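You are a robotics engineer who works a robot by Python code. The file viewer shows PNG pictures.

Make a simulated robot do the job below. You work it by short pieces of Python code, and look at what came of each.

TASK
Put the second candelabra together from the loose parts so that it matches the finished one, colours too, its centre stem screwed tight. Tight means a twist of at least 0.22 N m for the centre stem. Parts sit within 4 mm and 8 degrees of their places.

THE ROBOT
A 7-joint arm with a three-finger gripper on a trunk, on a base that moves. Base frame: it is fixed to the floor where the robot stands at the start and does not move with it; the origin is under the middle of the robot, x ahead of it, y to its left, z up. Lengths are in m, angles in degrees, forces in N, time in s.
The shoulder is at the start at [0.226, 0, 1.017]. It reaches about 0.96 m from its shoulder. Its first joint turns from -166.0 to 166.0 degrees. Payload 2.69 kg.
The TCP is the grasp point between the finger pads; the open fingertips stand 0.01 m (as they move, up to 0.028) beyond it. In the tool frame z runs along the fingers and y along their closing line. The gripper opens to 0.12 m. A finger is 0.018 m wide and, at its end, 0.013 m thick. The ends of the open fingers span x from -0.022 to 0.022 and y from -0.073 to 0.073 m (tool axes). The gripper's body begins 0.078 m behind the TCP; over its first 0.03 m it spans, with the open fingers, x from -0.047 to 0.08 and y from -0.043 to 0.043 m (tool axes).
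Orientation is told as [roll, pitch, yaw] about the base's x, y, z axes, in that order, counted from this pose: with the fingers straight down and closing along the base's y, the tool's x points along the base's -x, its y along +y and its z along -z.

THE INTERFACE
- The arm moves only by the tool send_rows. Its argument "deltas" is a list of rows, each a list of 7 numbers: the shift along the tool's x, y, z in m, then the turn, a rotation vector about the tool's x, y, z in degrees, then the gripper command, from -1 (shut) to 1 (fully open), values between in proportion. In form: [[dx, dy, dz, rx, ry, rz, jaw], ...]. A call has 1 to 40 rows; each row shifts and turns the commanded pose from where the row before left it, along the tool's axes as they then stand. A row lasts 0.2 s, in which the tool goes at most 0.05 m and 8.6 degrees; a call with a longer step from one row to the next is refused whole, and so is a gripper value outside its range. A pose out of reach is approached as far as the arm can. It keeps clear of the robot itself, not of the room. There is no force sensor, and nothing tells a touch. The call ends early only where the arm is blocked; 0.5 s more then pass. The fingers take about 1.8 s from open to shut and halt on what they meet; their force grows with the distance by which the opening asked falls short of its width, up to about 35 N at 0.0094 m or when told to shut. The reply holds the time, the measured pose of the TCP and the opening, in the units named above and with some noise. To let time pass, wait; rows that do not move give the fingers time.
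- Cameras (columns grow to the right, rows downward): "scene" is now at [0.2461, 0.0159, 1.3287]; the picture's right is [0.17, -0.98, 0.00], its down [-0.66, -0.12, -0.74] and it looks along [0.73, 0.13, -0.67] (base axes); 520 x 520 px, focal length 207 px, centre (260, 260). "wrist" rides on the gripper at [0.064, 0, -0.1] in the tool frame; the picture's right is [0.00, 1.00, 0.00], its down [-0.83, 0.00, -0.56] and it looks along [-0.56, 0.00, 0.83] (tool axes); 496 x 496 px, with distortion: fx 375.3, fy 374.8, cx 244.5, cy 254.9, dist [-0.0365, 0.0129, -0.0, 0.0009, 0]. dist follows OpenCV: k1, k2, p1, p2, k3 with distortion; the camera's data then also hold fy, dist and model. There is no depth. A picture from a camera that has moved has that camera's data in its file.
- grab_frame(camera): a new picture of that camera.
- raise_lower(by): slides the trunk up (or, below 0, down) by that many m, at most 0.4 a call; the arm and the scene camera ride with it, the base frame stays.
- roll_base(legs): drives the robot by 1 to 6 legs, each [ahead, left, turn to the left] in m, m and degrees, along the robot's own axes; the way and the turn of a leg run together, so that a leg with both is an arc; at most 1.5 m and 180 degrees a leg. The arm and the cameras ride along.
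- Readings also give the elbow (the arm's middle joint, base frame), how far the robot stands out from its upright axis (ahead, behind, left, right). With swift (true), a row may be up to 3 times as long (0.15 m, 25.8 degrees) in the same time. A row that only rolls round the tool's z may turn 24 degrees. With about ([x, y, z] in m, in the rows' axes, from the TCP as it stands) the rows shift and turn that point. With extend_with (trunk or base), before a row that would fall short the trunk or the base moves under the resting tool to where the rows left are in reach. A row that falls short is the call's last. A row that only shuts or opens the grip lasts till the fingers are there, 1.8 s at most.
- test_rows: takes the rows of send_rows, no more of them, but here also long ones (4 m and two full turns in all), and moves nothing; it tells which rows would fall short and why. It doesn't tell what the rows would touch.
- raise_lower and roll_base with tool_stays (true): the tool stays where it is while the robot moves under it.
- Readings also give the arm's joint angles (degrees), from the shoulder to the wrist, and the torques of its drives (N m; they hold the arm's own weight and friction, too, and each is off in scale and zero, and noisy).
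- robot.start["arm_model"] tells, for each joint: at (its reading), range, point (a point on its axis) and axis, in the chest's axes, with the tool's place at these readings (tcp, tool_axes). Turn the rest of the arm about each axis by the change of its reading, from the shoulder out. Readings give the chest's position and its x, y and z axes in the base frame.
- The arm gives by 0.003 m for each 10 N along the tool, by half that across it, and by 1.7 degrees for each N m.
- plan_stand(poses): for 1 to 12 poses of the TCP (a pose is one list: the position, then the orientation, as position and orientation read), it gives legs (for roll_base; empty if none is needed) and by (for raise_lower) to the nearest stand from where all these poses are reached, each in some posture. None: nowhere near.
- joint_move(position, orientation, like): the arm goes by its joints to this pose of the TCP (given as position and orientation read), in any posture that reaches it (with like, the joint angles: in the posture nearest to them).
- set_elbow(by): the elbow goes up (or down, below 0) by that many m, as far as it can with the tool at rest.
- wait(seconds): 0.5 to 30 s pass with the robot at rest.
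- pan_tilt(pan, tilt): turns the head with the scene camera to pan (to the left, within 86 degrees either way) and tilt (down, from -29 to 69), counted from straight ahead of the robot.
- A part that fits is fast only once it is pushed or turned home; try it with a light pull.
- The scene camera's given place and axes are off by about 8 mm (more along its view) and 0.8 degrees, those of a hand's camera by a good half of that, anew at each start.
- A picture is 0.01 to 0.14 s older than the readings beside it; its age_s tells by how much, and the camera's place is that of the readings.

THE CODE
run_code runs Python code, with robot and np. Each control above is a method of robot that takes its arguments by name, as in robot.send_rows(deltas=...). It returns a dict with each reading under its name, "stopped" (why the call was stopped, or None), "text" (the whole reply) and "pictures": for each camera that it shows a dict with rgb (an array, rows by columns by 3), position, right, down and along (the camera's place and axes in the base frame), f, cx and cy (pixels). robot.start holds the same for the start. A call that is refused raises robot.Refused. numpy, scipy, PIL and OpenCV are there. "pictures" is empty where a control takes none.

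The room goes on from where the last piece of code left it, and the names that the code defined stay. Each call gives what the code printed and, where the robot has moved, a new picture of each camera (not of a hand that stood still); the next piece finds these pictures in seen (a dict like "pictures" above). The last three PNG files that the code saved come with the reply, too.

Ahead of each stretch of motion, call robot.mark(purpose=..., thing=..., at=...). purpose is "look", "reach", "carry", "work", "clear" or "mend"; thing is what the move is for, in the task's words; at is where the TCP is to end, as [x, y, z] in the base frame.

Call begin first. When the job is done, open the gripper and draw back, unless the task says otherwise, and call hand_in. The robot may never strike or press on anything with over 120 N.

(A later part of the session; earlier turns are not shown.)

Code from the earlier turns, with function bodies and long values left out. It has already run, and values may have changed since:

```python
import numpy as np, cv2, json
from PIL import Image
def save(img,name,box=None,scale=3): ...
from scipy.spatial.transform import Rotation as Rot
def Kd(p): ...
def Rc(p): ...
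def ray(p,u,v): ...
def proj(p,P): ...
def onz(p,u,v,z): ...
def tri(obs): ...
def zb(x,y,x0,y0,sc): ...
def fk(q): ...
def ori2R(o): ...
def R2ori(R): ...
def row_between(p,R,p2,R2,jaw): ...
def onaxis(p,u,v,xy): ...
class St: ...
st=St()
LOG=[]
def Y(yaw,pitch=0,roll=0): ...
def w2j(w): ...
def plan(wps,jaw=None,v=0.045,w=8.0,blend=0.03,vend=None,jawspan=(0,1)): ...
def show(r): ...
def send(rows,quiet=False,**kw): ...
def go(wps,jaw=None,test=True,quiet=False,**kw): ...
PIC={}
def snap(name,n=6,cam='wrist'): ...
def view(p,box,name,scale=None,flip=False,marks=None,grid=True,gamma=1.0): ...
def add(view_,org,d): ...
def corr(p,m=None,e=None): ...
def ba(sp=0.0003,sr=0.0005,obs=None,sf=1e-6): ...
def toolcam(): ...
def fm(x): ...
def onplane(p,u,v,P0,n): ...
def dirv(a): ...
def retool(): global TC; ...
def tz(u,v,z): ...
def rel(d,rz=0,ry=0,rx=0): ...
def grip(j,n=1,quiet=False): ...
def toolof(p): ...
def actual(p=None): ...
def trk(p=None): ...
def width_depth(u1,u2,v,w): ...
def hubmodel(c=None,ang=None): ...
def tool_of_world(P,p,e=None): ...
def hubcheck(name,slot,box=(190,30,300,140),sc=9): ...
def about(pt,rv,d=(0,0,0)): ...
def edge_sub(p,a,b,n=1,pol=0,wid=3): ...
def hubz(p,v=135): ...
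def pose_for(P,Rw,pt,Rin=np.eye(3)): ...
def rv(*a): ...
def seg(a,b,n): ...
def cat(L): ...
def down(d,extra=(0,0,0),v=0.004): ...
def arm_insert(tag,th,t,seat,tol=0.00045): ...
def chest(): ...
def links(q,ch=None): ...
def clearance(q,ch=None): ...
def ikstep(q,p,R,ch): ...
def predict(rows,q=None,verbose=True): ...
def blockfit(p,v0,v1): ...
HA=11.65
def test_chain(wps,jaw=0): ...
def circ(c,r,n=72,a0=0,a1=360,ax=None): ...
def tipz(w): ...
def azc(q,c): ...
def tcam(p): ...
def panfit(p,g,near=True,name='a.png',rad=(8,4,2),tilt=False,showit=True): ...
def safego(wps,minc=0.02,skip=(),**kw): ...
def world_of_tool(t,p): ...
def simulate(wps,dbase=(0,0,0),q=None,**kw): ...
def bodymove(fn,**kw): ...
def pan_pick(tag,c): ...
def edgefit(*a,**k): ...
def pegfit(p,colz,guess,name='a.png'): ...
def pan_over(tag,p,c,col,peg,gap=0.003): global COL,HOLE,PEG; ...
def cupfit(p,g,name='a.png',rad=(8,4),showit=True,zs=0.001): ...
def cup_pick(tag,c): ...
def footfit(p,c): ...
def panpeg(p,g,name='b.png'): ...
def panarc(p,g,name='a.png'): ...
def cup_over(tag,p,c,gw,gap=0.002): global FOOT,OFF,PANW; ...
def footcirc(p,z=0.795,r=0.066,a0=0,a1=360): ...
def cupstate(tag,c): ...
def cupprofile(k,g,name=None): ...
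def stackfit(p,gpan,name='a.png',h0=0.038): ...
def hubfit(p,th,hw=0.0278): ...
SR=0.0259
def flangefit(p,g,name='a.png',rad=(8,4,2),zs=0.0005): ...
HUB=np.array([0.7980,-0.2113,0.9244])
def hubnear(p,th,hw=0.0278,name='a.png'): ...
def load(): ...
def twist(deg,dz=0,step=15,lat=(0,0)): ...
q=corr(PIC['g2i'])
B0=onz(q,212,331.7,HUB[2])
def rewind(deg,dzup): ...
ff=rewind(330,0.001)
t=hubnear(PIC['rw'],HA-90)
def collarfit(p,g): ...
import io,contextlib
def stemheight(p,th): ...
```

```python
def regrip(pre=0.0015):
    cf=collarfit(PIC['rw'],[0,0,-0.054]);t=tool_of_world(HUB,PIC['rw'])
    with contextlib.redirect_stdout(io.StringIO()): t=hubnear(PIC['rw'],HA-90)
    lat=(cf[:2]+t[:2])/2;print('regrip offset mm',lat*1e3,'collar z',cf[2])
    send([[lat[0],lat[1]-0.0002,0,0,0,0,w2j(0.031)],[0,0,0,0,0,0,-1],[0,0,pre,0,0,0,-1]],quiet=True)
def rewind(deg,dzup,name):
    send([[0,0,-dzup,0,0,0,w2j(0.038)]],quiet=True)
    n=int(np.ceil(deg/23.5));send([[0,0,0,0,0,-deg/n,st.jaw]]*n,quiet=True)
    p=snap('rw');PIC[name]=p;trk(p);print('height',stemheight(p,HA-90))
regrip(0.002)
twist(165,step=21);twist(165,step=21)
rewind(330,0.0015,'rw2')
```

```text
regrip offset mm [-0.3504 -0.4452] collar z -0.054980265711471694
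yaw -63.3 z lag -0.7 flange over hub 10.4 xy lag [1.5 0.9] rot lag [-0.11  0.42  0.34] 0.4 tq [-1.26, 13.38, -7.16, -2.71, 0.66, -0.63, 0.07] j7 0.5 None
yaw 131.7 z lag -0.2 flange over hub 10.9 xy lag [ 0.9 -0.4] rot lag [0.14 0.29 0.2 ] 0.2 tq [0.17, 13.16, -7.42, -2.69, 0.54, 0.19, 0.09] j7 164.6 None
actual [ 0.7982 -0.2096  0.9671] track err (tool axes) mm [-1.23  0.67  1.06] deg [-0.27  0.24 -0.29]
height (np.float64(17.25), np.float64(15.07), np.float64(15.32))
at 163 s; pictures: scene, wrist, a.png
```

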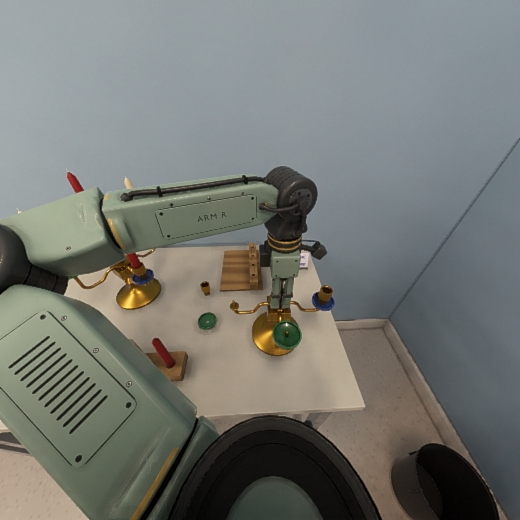

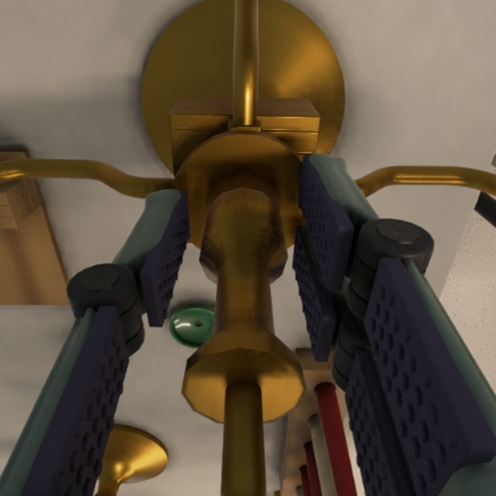

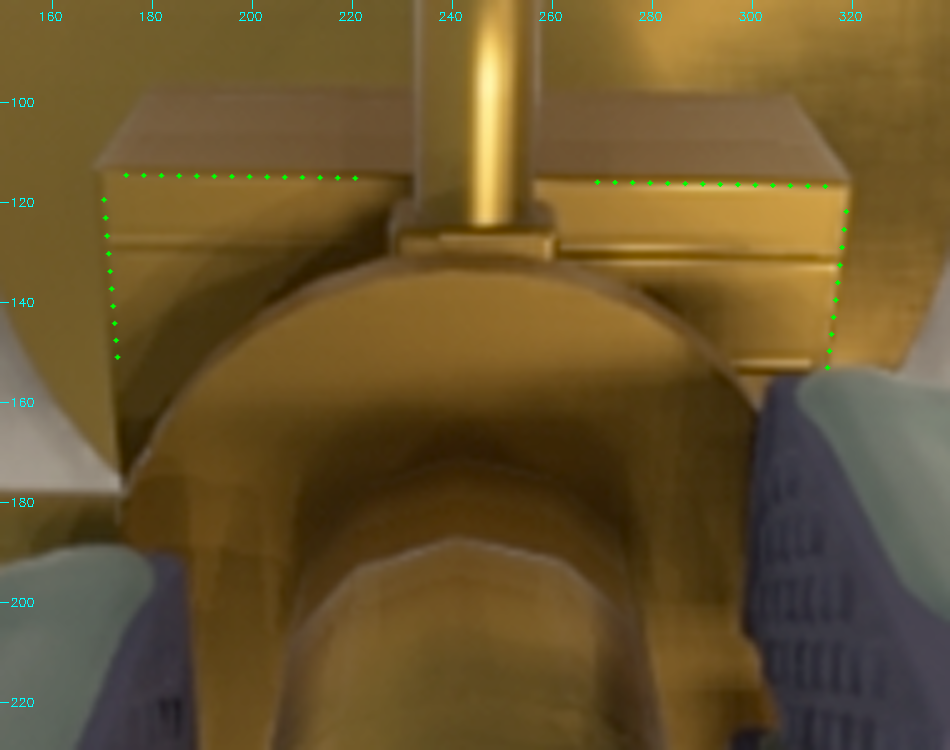

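```python
import inspect
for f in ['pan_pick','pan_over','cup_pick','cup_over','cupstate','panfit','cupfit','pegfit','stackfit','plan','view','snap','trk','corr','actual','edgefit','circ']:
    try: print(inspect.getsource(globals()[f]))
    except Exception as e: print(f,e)
robot.mark(purpose='work',thing='centre stem',at=[0.798,-0.211,0.966])
regrip(0.002); twist(165,step=21); twist(165,step=21); rewind(330,0.0005,'rw3')
```

```text
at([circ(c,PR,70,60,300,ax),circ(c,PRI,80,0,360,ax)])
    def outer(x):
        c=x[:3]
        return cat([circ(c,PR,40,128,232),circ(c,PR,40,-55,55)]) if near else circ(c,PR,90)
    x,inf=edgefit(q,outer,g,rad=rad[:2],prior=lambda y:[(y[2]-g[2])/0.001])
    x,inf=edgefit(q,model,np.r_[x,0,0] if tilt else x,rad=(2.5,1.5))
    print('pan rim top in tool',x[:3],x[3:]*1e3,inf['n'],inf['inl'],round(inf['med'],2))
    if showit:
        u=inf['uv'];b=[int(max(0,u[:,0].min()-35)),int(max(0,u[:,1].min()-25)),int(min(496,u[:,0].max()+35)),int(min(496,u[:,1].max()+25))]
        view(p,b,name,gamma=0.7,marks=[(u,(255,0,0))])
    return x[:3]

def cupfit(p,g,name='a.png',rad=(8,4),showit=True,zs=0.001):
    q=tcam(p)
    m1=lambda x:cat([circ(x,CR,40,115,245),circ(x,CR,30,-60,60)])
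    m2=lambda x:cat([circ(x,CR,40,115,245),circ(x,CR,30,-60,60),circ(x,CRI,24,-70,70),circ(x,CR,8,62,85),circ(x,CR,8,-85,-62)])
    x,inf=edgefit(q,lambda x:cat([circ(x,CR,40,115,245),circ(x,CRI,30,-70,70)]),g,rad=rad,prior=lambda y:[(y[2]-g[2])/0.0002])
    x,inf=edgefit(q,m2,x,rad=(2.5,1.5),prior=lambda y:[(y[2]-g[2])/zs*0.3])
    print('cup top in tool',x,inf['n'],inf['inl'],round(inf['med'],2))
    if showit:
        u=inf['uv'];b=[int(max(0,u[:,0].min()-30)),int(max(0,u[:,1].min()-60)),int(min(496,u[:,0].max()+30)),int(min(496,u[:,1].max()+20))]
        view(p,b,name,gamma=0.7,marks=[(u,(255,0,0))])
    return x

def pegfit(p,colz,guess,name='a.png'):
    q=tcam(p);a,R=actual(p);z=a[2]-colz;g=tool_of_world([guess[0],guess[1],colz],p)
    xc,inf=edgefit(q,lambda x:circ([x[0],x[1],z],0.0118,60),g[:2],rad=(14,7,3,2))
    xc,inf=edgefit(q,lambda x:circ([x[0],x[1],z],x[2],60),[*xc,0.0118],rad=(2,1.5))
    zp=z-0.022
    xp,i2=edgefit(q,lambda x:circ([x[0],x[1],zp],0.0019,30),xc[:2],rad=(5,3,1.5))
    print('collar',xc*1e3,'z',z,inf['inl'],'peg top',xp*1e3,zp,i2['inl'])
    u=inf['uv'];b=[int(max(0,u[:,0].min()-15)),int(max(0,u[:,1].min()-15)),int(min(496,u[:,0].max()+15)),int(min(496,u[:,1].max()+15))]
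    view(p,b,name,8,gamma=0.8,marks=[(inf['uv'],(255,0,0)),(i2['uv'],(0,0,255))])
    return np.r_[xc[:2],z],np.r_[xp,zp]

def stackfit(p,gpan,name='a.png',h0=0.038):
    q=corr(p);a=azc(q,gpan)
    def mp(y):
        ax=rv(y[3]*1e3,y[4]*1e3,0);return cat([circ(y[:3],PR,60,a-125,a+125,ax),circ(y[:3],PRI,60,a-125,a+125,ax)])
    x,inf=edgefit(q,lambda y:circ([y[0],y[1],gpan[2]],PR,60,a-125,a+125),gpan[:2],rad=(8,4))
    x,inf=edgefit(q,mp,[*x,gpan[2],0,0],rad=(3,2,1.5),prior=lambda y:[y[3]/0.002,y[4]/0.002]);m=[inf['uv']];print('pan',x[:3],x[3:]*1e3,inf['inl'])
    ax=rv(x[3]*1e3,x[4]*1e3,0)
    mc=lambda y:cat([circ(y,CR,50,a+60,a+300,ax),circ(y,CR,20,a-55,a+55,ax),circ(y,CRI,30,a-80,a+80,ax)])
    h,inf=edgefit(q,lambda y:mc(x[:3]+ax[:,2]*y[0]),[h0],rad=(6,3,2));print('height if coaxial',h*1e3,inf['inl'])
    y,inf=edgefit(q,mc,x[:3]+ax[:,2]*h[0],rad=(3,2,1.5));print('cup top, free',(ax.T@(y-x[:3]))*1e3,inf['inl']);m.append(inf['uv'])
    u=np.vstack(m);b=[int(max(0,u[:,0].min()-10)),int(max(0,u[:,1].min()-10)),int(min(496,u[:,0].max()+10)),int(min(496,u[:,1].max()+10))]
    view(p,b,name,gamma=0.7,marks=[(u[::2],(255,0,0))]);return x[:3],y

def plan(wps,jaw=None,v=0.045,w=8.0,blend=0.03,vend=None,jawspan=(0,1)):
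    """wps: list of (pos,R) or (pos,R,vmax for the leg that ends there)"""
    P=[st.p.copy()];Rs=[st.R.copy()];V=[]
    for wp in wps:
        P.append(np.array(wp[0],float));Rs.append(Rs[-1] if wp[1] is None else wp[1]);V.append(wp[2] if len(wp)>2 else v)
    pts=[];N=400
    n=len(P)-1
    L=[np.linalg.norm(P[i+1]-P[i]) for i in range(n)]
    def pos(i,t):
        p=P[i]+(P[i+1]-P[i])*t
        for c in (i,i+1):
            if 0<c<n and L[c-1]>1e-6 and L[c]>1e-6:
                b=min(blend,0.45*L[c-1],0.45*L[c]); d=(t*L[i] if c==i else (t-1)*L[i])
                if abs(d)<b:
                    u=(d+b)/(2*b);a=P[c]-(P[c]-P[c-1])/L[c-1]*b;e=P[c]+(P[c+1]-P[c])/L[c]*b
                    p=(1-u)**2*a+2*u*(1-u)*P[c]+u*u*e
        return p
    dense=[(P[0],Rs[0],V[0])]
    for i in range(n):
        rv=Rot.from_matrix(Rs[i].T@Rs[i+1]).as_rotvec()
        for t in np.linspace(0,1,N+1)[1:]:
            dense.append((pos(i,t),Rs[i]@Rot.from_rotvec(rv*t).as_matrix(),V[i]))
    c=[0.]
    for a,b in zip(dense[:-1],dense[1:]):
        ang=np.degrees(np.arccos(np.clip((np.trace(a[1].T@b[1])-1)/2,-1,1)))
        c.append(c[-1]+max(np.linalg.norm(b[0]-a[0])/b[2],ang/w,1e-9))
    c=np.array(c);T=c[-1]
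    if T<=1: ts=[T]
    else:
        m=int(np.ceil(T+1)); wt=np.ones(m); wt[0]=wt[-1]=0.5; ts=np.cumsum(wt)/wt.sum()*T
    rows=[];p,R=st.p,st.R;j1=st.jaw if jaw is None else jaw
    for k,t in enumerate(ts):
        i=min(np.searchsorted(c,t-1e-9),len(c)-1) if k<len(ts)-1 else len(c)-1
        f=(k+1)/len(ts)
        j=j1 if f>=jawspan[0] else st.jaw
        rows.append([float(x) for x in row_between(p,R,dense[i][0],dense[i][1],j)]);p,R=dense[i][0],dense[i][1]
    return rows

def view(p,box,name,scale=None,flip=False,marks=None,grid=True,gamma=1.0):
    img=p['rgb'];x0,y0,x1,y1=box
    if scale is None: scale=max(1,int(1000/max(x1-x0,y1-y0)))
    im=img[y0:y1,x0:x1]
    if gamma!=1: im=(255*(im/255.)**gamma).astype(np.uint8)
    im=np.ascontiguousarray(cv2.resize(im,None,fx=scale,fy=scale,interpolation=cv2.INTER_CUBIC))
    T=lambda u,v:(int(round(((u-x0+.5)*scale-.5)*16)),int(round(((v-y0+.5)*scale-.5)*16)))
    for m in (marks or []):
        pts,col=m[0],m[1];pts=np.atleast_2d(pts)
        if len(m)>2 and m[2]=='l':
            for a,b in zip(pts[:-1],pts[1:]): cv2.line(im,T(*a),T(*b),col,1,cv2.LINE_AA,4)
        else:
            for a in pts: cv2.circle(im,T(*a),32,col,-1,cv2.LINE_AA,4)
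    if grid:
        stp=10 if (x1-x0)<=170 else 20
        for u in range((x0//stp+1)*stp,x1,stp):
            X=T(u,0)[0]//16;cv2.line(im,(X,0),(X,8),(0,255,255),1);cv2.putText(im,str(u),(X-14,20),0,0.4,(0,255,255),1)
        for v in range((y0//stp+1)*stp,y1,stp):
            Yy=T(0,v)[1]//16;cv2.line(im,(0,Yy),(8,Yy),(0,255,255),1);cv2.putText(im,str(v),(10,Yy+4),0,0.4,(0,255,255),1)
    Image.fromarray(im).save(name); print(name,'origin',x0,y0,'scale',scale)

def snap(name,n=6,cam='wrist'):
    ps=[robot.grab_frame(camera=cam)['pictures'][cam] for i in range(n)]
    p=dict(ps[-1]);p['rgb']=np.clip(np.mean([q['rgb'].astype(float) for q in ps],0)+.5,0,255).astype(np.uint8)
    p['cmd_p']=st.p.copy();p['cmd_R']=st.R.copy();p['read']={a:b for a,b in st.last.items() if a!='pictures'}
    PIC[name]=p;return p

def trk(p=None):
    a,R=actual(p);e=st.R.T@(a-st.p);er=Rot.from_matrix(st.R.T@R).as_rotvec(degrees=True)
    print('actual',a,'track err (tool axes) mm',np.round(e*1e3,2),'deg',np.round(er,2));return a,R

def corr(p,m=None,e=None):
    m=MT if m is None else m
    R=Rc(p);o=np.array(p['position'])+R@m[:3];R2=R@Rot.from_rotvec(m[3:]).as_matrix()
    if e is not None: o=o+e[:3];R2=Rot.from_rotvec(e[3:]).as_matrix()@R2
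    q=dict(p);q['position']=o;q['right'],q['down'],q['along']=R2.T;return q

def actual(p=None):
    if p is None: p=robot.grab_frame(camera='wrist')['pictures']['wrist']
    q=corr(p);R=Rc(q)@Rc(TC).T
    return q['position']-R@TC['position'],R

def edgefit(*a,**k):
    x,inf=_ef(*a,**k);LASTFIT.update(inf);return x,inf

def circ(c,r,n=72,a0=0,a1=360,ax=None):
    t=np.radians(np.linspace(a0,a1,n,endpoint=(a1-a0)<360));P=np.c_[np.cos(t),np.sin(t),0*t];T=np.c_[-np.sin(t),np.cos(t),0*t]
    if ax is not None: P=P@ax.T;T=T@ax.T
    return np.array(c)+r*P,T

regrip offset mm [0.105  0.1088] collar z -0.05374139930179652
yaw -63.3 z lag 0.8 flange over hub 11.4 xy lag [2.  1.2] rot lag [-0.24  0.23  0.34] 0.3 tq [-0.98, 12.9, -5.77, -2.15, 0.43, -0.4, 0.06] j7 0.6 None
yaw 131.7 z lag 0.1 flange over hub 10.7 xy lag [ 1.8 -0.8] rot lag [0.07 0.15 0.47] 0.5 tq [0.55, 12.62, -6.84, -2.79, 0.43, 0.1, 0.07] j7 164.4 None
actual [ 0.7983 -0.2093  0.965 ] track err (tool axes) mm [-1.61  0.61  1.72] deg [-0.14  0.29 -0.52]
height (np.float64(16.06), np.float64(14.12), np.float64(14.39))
at 173 s; pictures: scene, wrist, a.png
```

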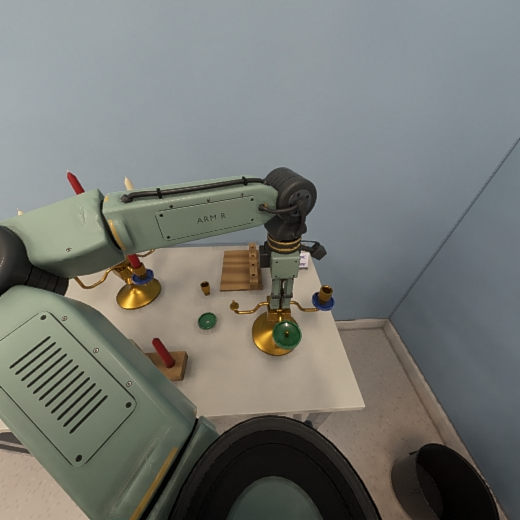

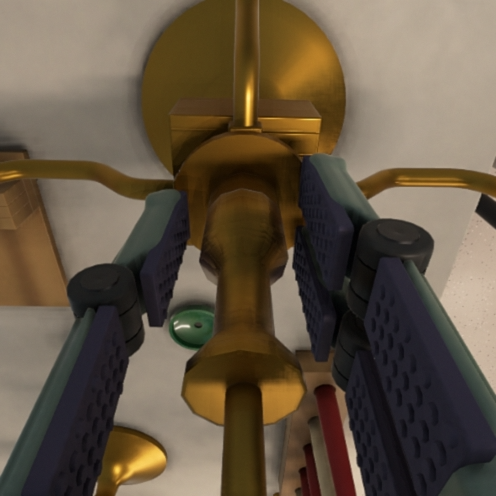

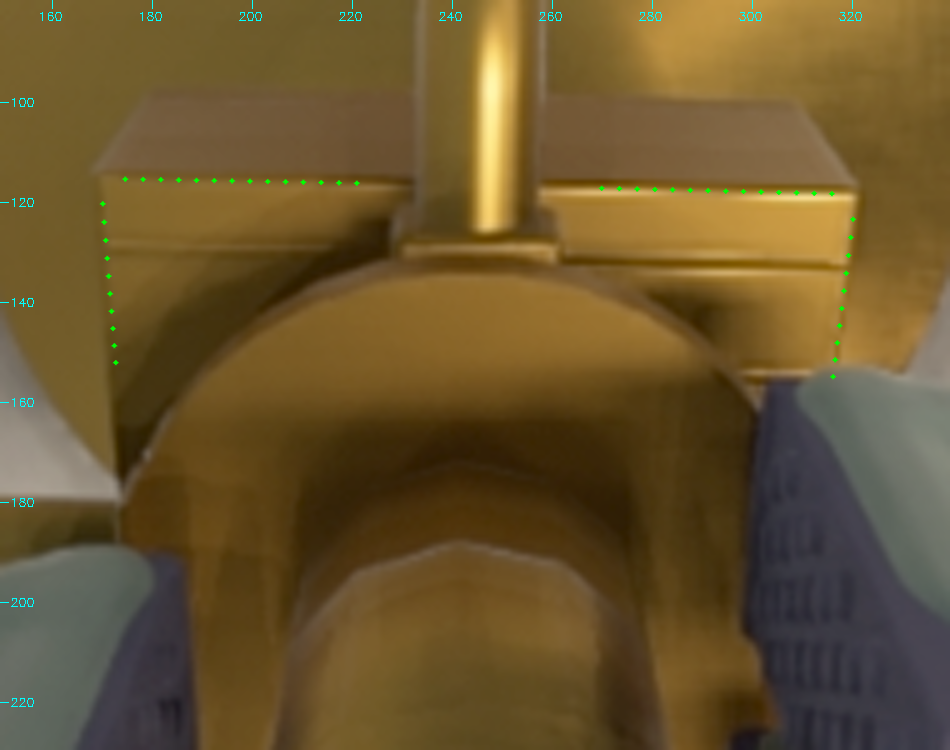

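```python
regrip(0.0015); twist(165,step=21); twist(165,step=21); rewind(330,0.0005,'rw4')
```

```text
regrip offset mm [0.3416 0.1965] collar z -0.054606112212153425
yaw -63.3 z lag -0.9 flange over hub 8.7 xy lag [ 1.6 -0.5] rot lag [-0.47  0.34  0.28] 0.4 tq [-1.72, 13.53, -6.62, -3.21, 1.1, -0.98, 0.14] j7 0.9 None
yaw 131.7 z lag -1.7 flange over hub 7.9 xy lag [ 1.2 -1.9] rot lag [-0.    0.12  0.33] 0.2 tq [0.03, 14.8, -8.77, -2.35, 0.16, 0.11, -0.02] j7 163.3 None
actual [ 0.7985 -0.21    0.9655] track err (tool axes) mm [-1.18  0.58  0.2 ] deg [-0.17  0.18 -0.64]
height (np.float64(14.84), np.float64(12.8), np.float64(13.05))
at 184 s; pictures: scene, wrist, a.png
```

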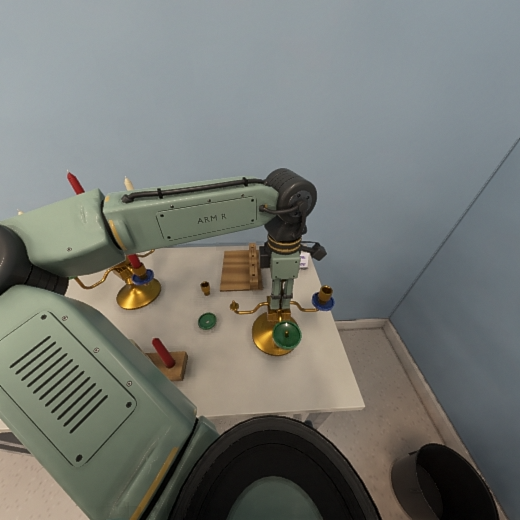

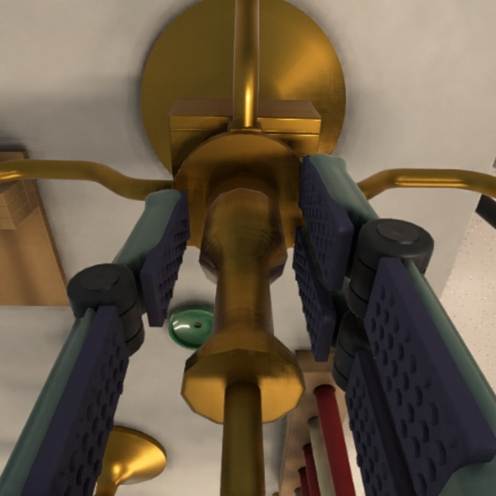

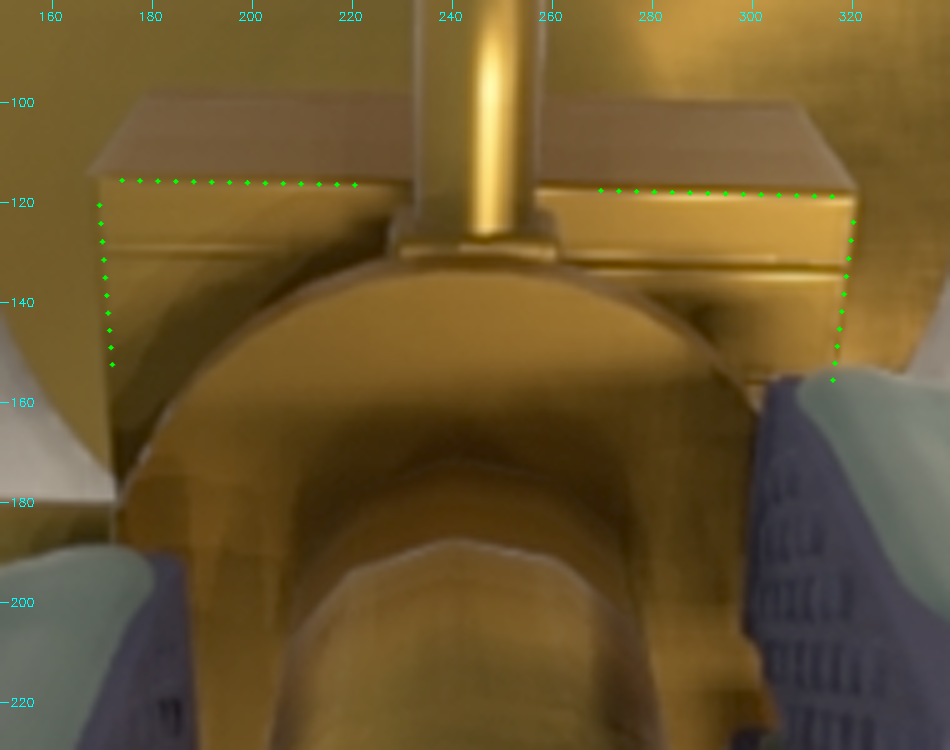

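```python
print([k for k in PIC if k.startswith('rw')])
for k in [k for k in PIC if k.startswith('rw')]:
    p=PIC[k];a,R=actual(p);cf=collarfit(p,[0,0,-0.054])
    with contextlib.redirect_stdout(io.StringIO()): t=hubnear(p,HA-90)
    print(k,a,p['read']['position'],'collar',cf*1e3,'hub',t*1e3,'collar world z',world_of_tool(cf,p)[2],'hub world z',world_of_tool(t,p)[2])
ks=[k for k in PIC if k.startswith('rw') and k!='rw']
ims=[cv2.resize((255*(PIC[k]['rgb'][90:440,160:330]/255.)**0.6).astype(np.uint8),None,fx=2.5,fy=2.5,interpolation=cv2.INTER_CUBIC) for k in ks]
Image.fromarray(np.hstack(ims)).save('a.png')
```

```text
['rw', 'rw1', 'rw2', 'rw3', 'rw4']
rw [ 0.7985 -0.21    0.9655] [0.7972, -0.2105, 0.9652] collar [  0.2687  -0.1486 -53.9437] hub [ 0.0888  0.1813 42.4471] collar world z 1.0194437549502415 hub world z 0.9230542480721178
rw1 [ 0.797  -0.2094  0.9669] [0.7975, -0.2123, 0.9674] collar [ -0.116   -0.6097 -54.9803] hub [-0.5849 -0.2806 45.1811] collar world z 1.021914233894377 hub world z 0.9217527178656171
rw2 [ 0.7982 -0.2096  0.9671] [0.7978, -0.2111, 0.9673] collar [  0.1805  -0.0256 -53.7414] hub [ 0.0296  0.2433 44.9817] collar world z 1.0208785130511873 hub world z 0.9221580406182998
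rw3 [ 0.7983 -0.2093  0.965 ] [0.7972, -0.2107, 0.9656] collar [  0.6298   0.0543 -54.6061] hub [ 0.0533  0.3387 43.1768] collar world z 1.0195838395228989 hub world z 0.9218003033596714
rw4 [ 0.7985 -0.21    0.9655] [0.7972, -0.2105, 0.9652] collar [  0.2687  -0.1486 -53.9437] hub [ 0.0888  0.1813 42.4471] collar world z 1.0194437549502415 hub world z 0.9230542480721178
at 184 s; pictures: a.png
```

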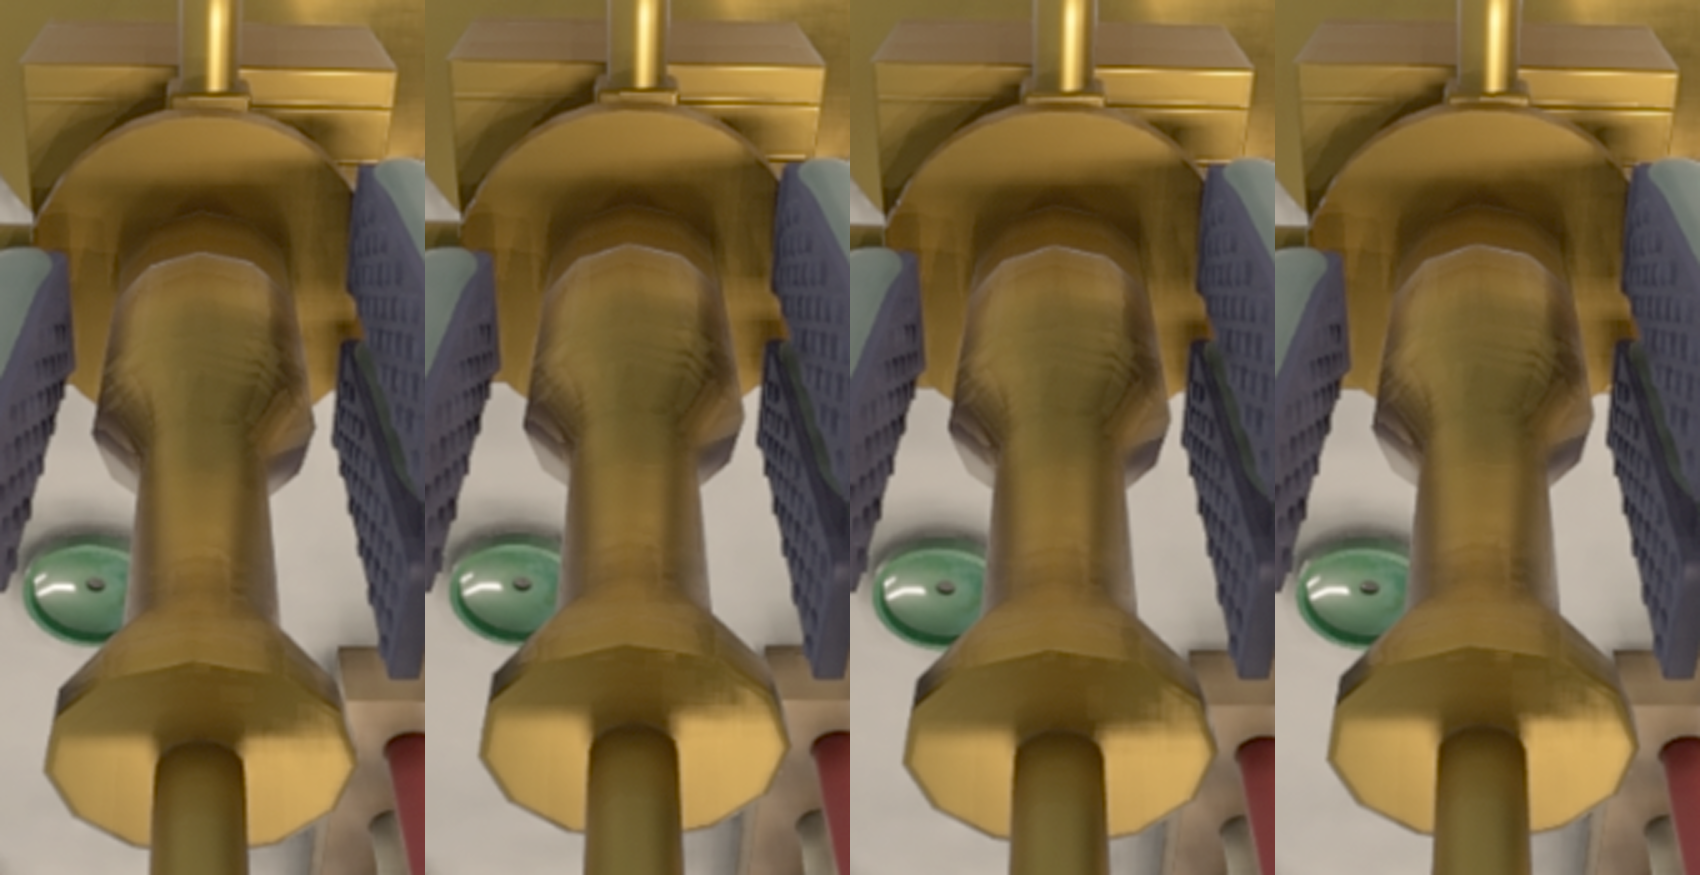

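```python
def twlag(r):
    a,R=actual();l1=Rot.from_matrix(R.T@st.R).as_rotvec(degrees=True)[2];l2=Rot.from_matrix(ori2R(r['orientation']).T@st.R).as_rotvec(degrees=True)[2]
    return l1,l2,r['joint torques'][6]
def stroke(parts,tq=0.22,lag=0.85,dzper=0.0013/330):
    tot=0
    for d in parts:
        r=twist(d,step=22);tot+=d
        l1,l2,t=twlag(r)
        if t>tq or (l1+l2)/2>lag or r['stopped']: print('resistance after',tot,l1,l2,t);return tot,True
    return tot,False
regrip(0.0015); tot,hit=stroke([154,110,66])
if not hit: rewind(330,0.0003,'rw5')
```

```text
regrip offset mm [0.1788 0.0164] collar z -0.0539436785440369
yaw -52.3 z lag 0.4 flange over hub 9.0 xy lag [ 0.7 -0.5] rot lag [-0.23  0.22  0.67] 0.7 tq [0.8, 12.96, -7.33, -2.2, 0.04, -0.07, 0.13] j7 -11.4 None
yaw -162.3 z lag -0.1 flange over hub 8.5 xy lag [ 1.6 -0.4] rot lag [0.06 0.37 0.71] 0.8 tq [0.94, 13.74, -7.45, -2.66, -0.07, -0.15, 0.34] j7 99.3 None
resistance after 264 0.7141601788708647 0.8000868603038775 0.34
at 188 s; pictures: scene, wrist, a.png
```

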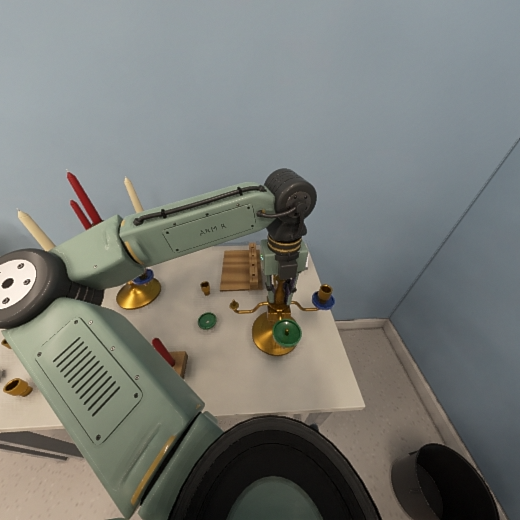

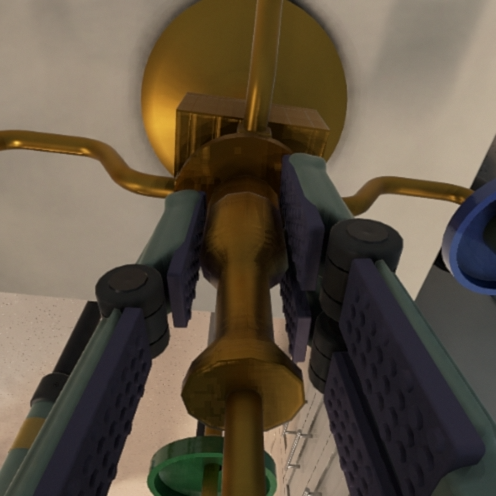

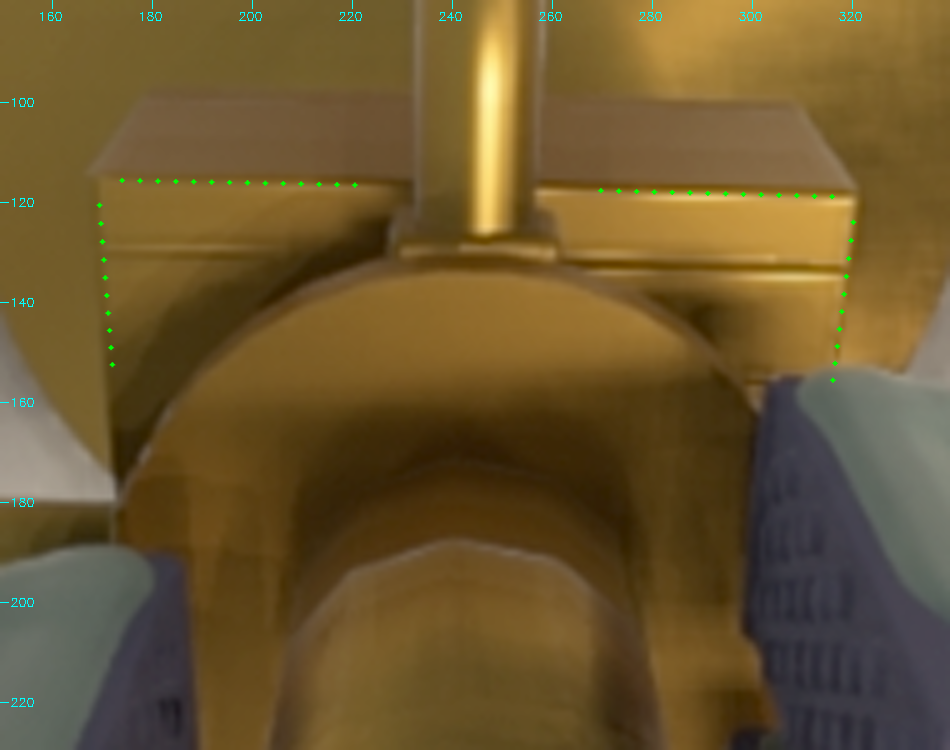

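```python
g=robot.grab_frame(camera='wrist');print([k for k in g])
def tqavg(n=12):
    T=[];L=[]
    for i in range(n):
        g=robot.grab_frame(camera='wrist')
        if 'joint torques' in g: T.append(g['joint torques'][6])
        a,R=actual(g['pictures']['wrist']);L.append(Rot.from_matrix(R.T@st.R).as_rotvec(degrees=True)[2])
    print('tq',np.round(T,2),np.mean(T) if T else None,'lag',np.round(L,2),np.mean(L))
tqavg()
p=snap('t1');hubnear(p,HA)
print([ (l['joint torques'][6],l['joint angles'][6]) for l in LOG[-40:]])
```

```text
['stopped', 'text', 'taken', 'pictures']
tq [] None lag [0.71 0.71 0.71 0.71 0.71 0.71 0.71 0.71 0.71 0.71 0.71 0.71] 0.7141601788708646
hub [ 0.7975 -0.2107  0.9226] yaw dev -0.12 41 36 in tool [-0.0001 -0.0003  0.0419]
a.png origin 150 80 scale 5
[(0.06, -108.8), (0.07, -107.9), (-0.04, -68.8), (0.09, -69.1), (0.08, -68.8), (0.08, -69.1), (0.07, -69.3), (0.0, -69.4), (0.07, -126.5), (0.0, -129.8), (0.01, -129.6), (0.1, -158.6), (-0.01, -158.5), (0.04, -158.6), (0.02, -158.7), (-0.03, -158.7), (0.03, -73.1), (0.1, 16.1), (0.09, 105.6), (0.02, 164.2), (0.01, 164.3), (0.1, -159.6), (-0.06, -158.9), (0.07, 0.5), (0.09, 164.6), (-0.03, 164.6), (0.04, -159.0), (0.01, -159.0), (0.06, 0.6), (0.07, 164.4), (0.03, 164.5), (0.15, -159.2), (-0.02, -159.1), (0.14, 0.9), (-0.02, 163.3), (-0.06, 163.3), (0.05, -159.3), (0.05, -159.3), (0.13, -11.4), (0.34, 99.3)]
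at 188 s; pictures: a.png
```

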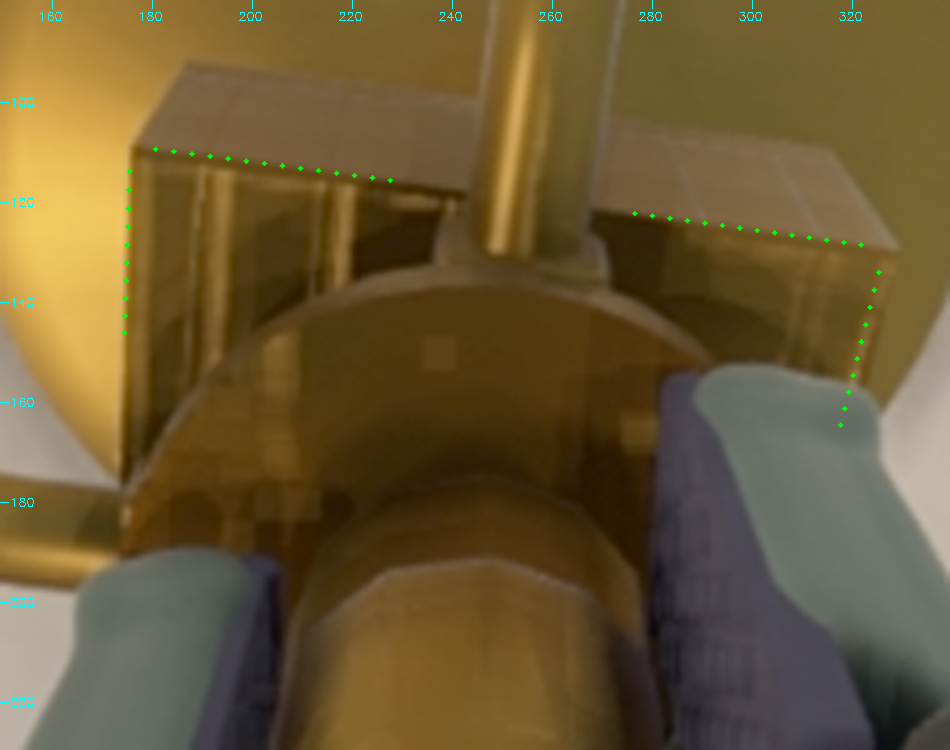

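```python
r=twist(20,step=10);p=snap('t2');hubnear(p,HA)
print(collarfit(PIC['t1'],[0,0,-0.054]),collarfit(p,[0,0,-0.054]))
ims=[cv2.resize((255*(PIC[k]['rgb'][90:440,160:330]/255.)**0.6).astype(np.uint8),None,fx=2.5,fy=2.5,interpolation=cv2.INTER_CUBIC) for k in ['rw4','t1','t2']]
Image.fromarray(np.hstack(ims)).save('b.png')
```

```text
yaw 177.7 z lag -0.9 flange over hub 7.7 xy lag [ 0.7 -0.9] rot lag [0.13 0.43 0.62] 0.7 tq [0.33, 13.56, -8.39, -2.67, 0.38, -0.04, 0.37] j7 119.4 None
hub [ 0.7988 -0.2102  0.923 ] yaw dev -0.18 48 45 in tool [ 0.0003 -0.0002  0.0401]
a.png origin 150 80 scale 5
[ 0.0002  0.0003 -0.0557] [ 0.0004  0.0002 -0.0559]
at 189 s; pictures: scene, wrist, a.png, b.png
```

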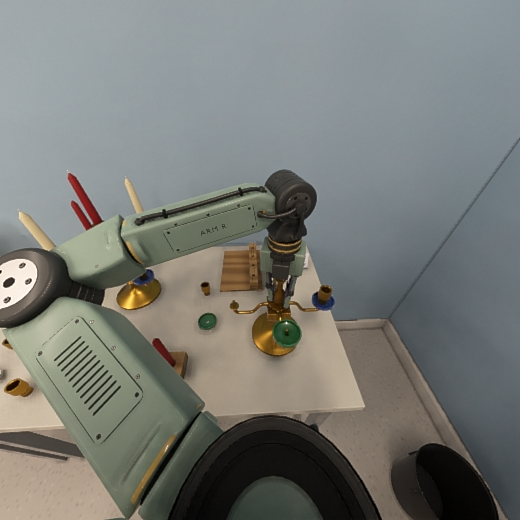

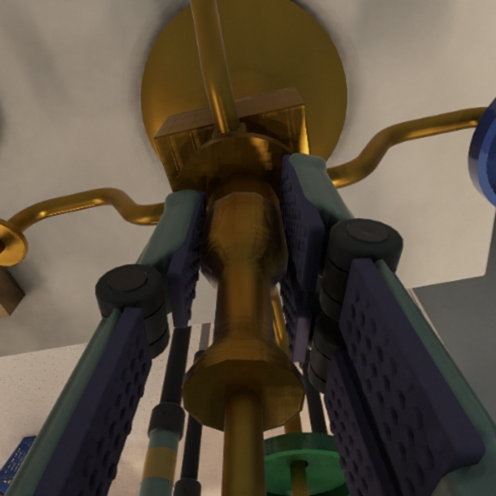

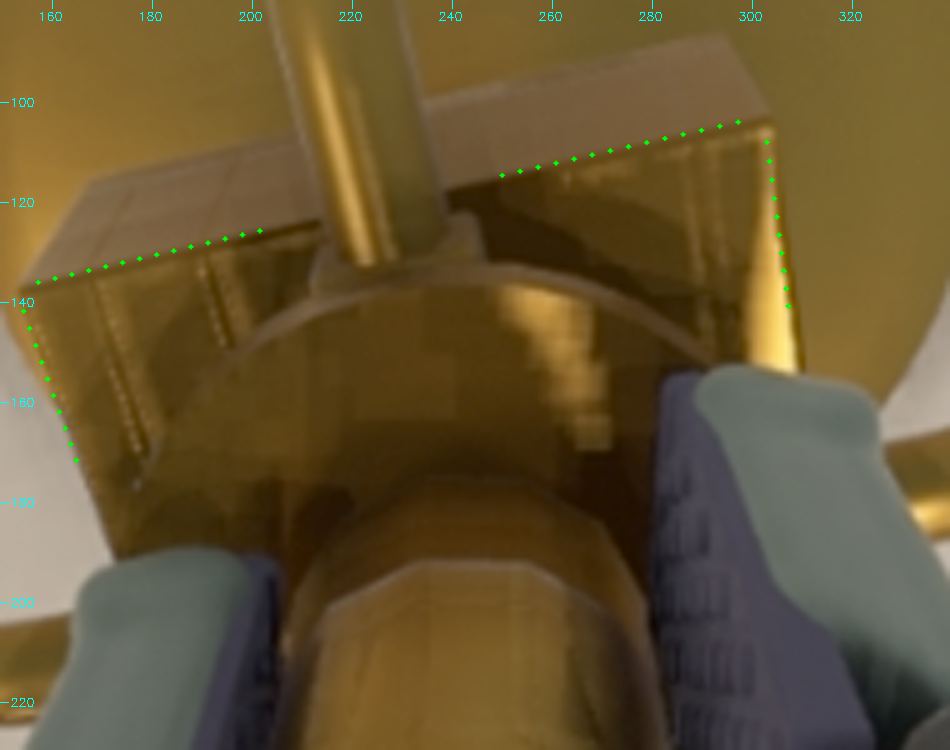

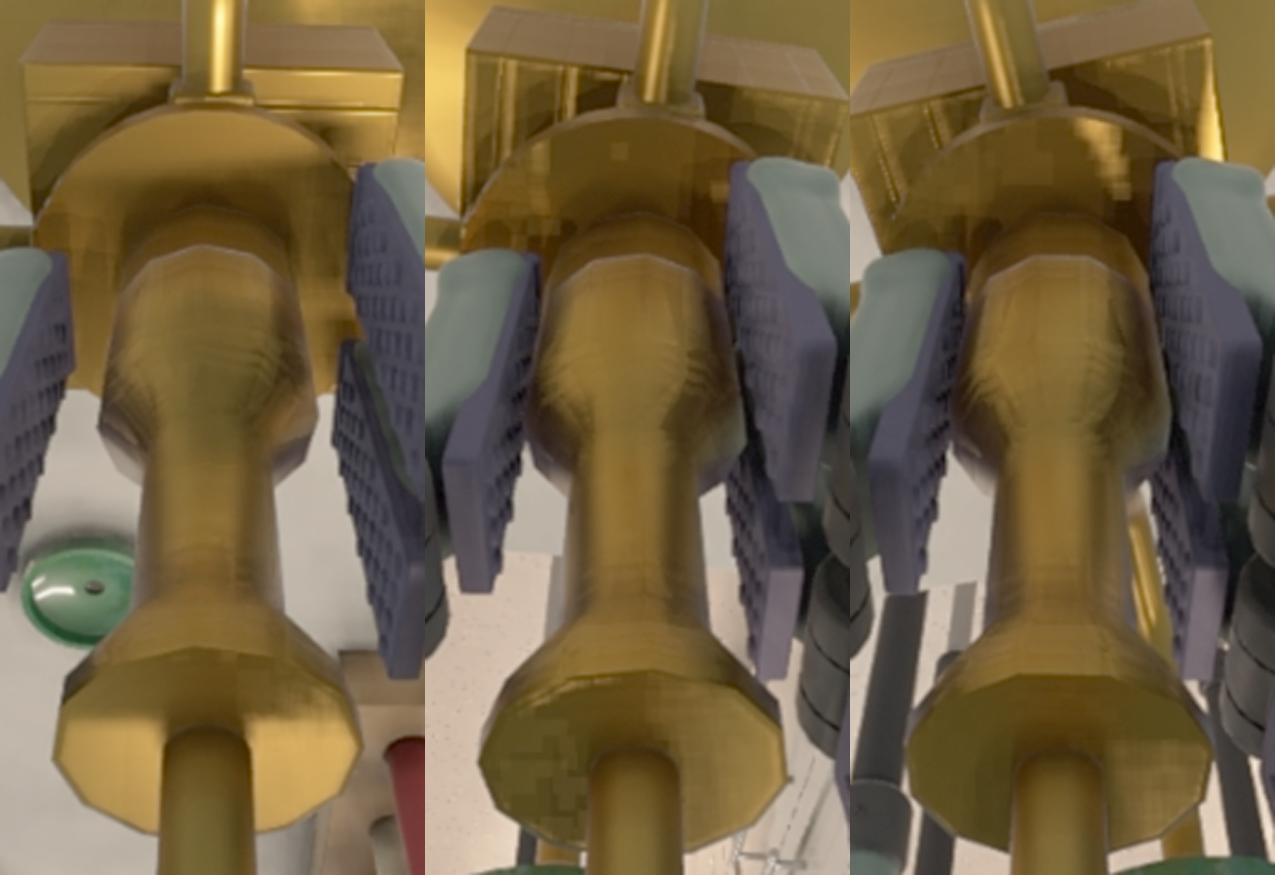

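```python
T=[];L=[]
for i in range(8):
    r=robot.wait(seconds=0.5);T.append(r['joint torques'][6]);L.append(Rot.from_matrix(ori2R(r['orientation']).T@st.R).as_rotvec(degrees=True)[2]);st.last=r
print(T,np.mean(T),np.round(L,2),np.mean(L),r['width'])
def poly(c,r,ph,n=12,m=5,sel=None):
    out=[]
    for k in range(n):
        a=ph+360/n*k
        mid=(a+180/n)%360
        if sel and not sel(mid): continue
        A=np.array(c)+r*dirv(a);B=np.array(c)+r*dirv(a+360/n)
        out.append(seg(A+(B-A)*0.15,A+(B-A)*0.85,m))
    return out
def phase(p):
    q=tcam(p);cf=collarfit(p,[0,0,-0.055]);res=[]
    for ph in range(0,30,5):
        idx=[k for k in range(12) if not 160<((ph+30*k+15)%360)<200]
        m=lambda y:cat([s for k,s in enumerate(poly(y[:3],0.0118,y[3]*1e3)) if k in idx])
        x,inf=edgefit(q,m,[*cf,ph/1e3],rad=(3,2,1.5))
        res.append((round(inf['med'],3),inf['inl'],round(x[3]*1e3%30,1),(x[:3]*1e3).round(1)))
    res.sort(key=lambda t:t[0]);return res[:3]
snap('t3')
for k in ['rw1','rw2','rw3','rw4','t1','t2','t3']: print(k,phase(PIC[k]))
```

```text
[0.22, 0.25, 0.18, 0.19, 0.18, 0.24, 0.26, 0.22] 0.21749999999999997 [0.6 0.5 0.5 0.5 0.5 0.5 0.5 0.4] 0.5003034272163752 0.025
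rw1 [(0.32, 41, np.float64(27.1), array([  0.1,  -0.6, -55.1])), (0.339, 42, np.float64(27.6), array([  0.2,  -0.6, -55.2])), (0.342, 42, np.float64(27.6), array([  0. ,  -0.6, -55.1]))]
rw2 [(0.292, 40, np.float64(26.2), array([  0.4,  -0. , -53.9])), (0.311, 38, np.float64(26.2), array([  0.5,  -0. , -53.9])), (0.314, 41, np.float64(26.1), array([  0.4,  -0. , -53.9]))]
rw3 [(0.297, 38, np.float64(26.0), array([  0.9,   0.1, -54.7])), (0.303, 38, np.float64(26.0), array([  0.9,   0.1, -54.7])), (0.323, 39, np.float64(26.2), array([  0.9,   0.1, -54.7]))]
rw4 [(0.329, 39, np.float64(25.3), array([  0.6,  -0.1, -54.1])), (0.355, 40, np.float64(25.7), array([  0.6,  -0.1, -54.2])), (0.361, 40, np.float64(25.8), array([  0.6,  -0.1, -54.2]))]
t1 [(0.126, 43, np.float64(6.4), array([  0.6,   0.4, -55.9])), (0.138, 42, np.float64(6.1), array([  0.5,   0.4, -55.9])), (0.152, 42, np.float64(6.2), array([  0.5,   0.4, -55.9]))]
t2 [(0.19, 28, np.float64(15.9), array([  1.2,   0.2, -56.3])), (0.201, 26, np.float64(15.7), array([  1.1,   0.2, -56.3])), (0.201, 38, np.float64(16.2), array([ -0. ,   0.4, -55.7]))]
t3 [(0.192, 26, np.float64(16.7), array([  0.6,   0.3, -56.1])), (0.24, 39, np.float64(15.6), array([  0.2,   0.3, -55.8])), (0.242, 40, np.float64(15.6), array([  0.2,   0.3, -55.8]))]
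at 193 s; pictures: scene, wrist
```

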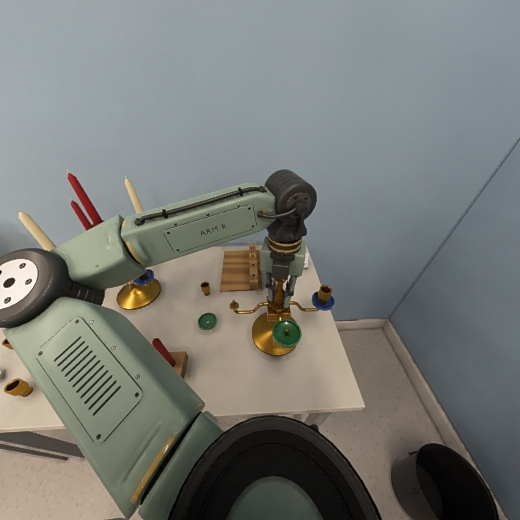

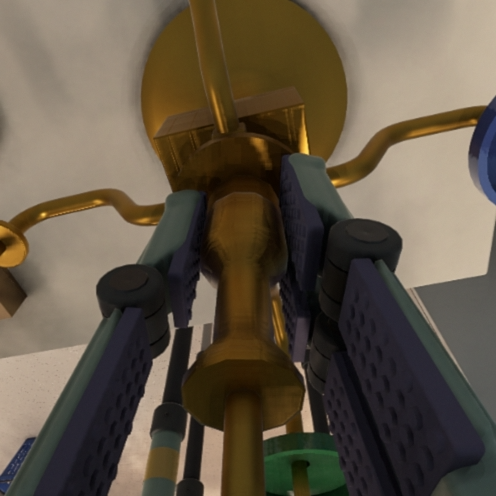

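```python
print(SR,HUB,list(PIC))
FH=np.array([0.863,0.275,0.93])
for k,p in PIC.items():
    if 'dist' not in p or p.get('dist') is None: continue
    try:
        q=corr(p);d=FH-q['position'];z=d@q['along']
        if z>0.05:
            uv=proj(q,FH[None])[0]
            if 0<uv[0]<496 and 0<uv[1]<496: print(k,uv.round(0),round(np.linalg.norm(d),3),'elev',round(np.degrees(np.arctan2(-d[2],np.hypot(*d[:2])))))
    except Exception as e: print(k,e)
```

```text
0.0259 [ 0.798  -0.2113  0.9244] ['w0', 's0', 'w1', 's1', 'w2', 's2', 'w3', 'w4', 'w5', 'w6', 'w7', 'w8', 'w9', 'w10', 'w11', 'w12', 'w13', 'w14', 'w15', 'w16', 'w17', 'w18', 'w19', 'w20', 'w21', 'w22', 'a1_0', 'a1_in', 'a1_s', 'w23', 'w24', 'w25', 'w26', 'w27', 'a3_0', 'a3_in', 'a3_s', 'g2a', 'g2b', 'g2c', 'g2d', 'g2e', 'g2f', 'g2g', 'g2h', 'g2i', 'g2j', 'v1', 'b1a', 'b1e', 'b1f', 'b1g', 'b1h', 'b1i', 'cDa', 'cDe', 'cDf', 'cDg', 'cDh', 'cDi', 'cDj', 'cDk', 'sx', 'cDl', 'cDm', 'cDn', 'cDo', 'w30', 'w31', 'w32', 'w33', 'w34', 'a4_0', 'a4_1', 'a4_in', 'a4_s', 'sy', 'st0', 'st1', 'st2', 'st3', 'st4', 'st5', 'st6', 'st7', 'st8', 'st9', 'rw', 'rw1', 'rw2', 'rw3', 'rw4', 't1', 't2', 't3']
at 193 s; pictures: none, as the robot has not moved
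```

```python
print(list(PIC['w4']))
for k,p in PIC.items():
    if p['rgb'].shape[0]!=496: continue
    q=corr(p);d=FH-q['position'];z=d@q['along']
    if z>0.05:
        uv=proj(q,FH[None])[0]
        if 0<uv[0]<496 and 0<uv[1]<496: print(k,uv.round(0),round(np.linalg.norm(d),3),'elev',round(np.degrees(np.arctan2(-d[2],np.hypot(*d[:2])))))
print()
for k,p in PIC.items():
    if p['rgb'].shape[0]!=496: continue
    q=corr(p);d=HUB-q['position'];z=d@q['along']
    if z>0.05:
        uv=proj(q,HUB[None])[0]
        el=np.degrees(np.arctan2(-d[2],np.hypot(*d[:2])))
        if 0<uv[0]<496 and 0<uv[1]<496 and el<55: print(k,uv.round(0),round(np.linalg.norm(d),3),'elev',round(el))
```

```text
['position', 'right', 'down', 'along', 'f', 'cx', 'cy', 'fy', 'dist', 'model', 'age_s', 'rgb', 'cmd_p', 'cmd_R', 'read']

w1 [200. 420.] 0.457 elev 32
w2 [472. 252.] 0.343 elev 45
g2h [244. 316.] 0.255 elev 47
g2i [244. 338.] 0.241 elev 44
cDh [480. 179.] 0.208 elev 52
cDi [492. 182.] 0.203 elev 51
cDm [496. 183.] 0.199 elev 49
at 193 s; pictures: none, as the robot has not moved
```

```python
p=snap('sz',n=16,cam='scene');view(p,(250,230,330,350),'a.png',8,gamma=0.6)
q=snap('t4',n=10);view(q,(130,330,370,496),'b.png',4,gamma=0.6)
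view(q,(170,90,320,200),'c.png',7,gamma=0.55)
```

```text
a.png origin 250 230 scale 8
b.png origin 130 330 scale 4
c.png origin 170 90 scale 7
at 193 s; pictures: a.png, b.png, c.png
```

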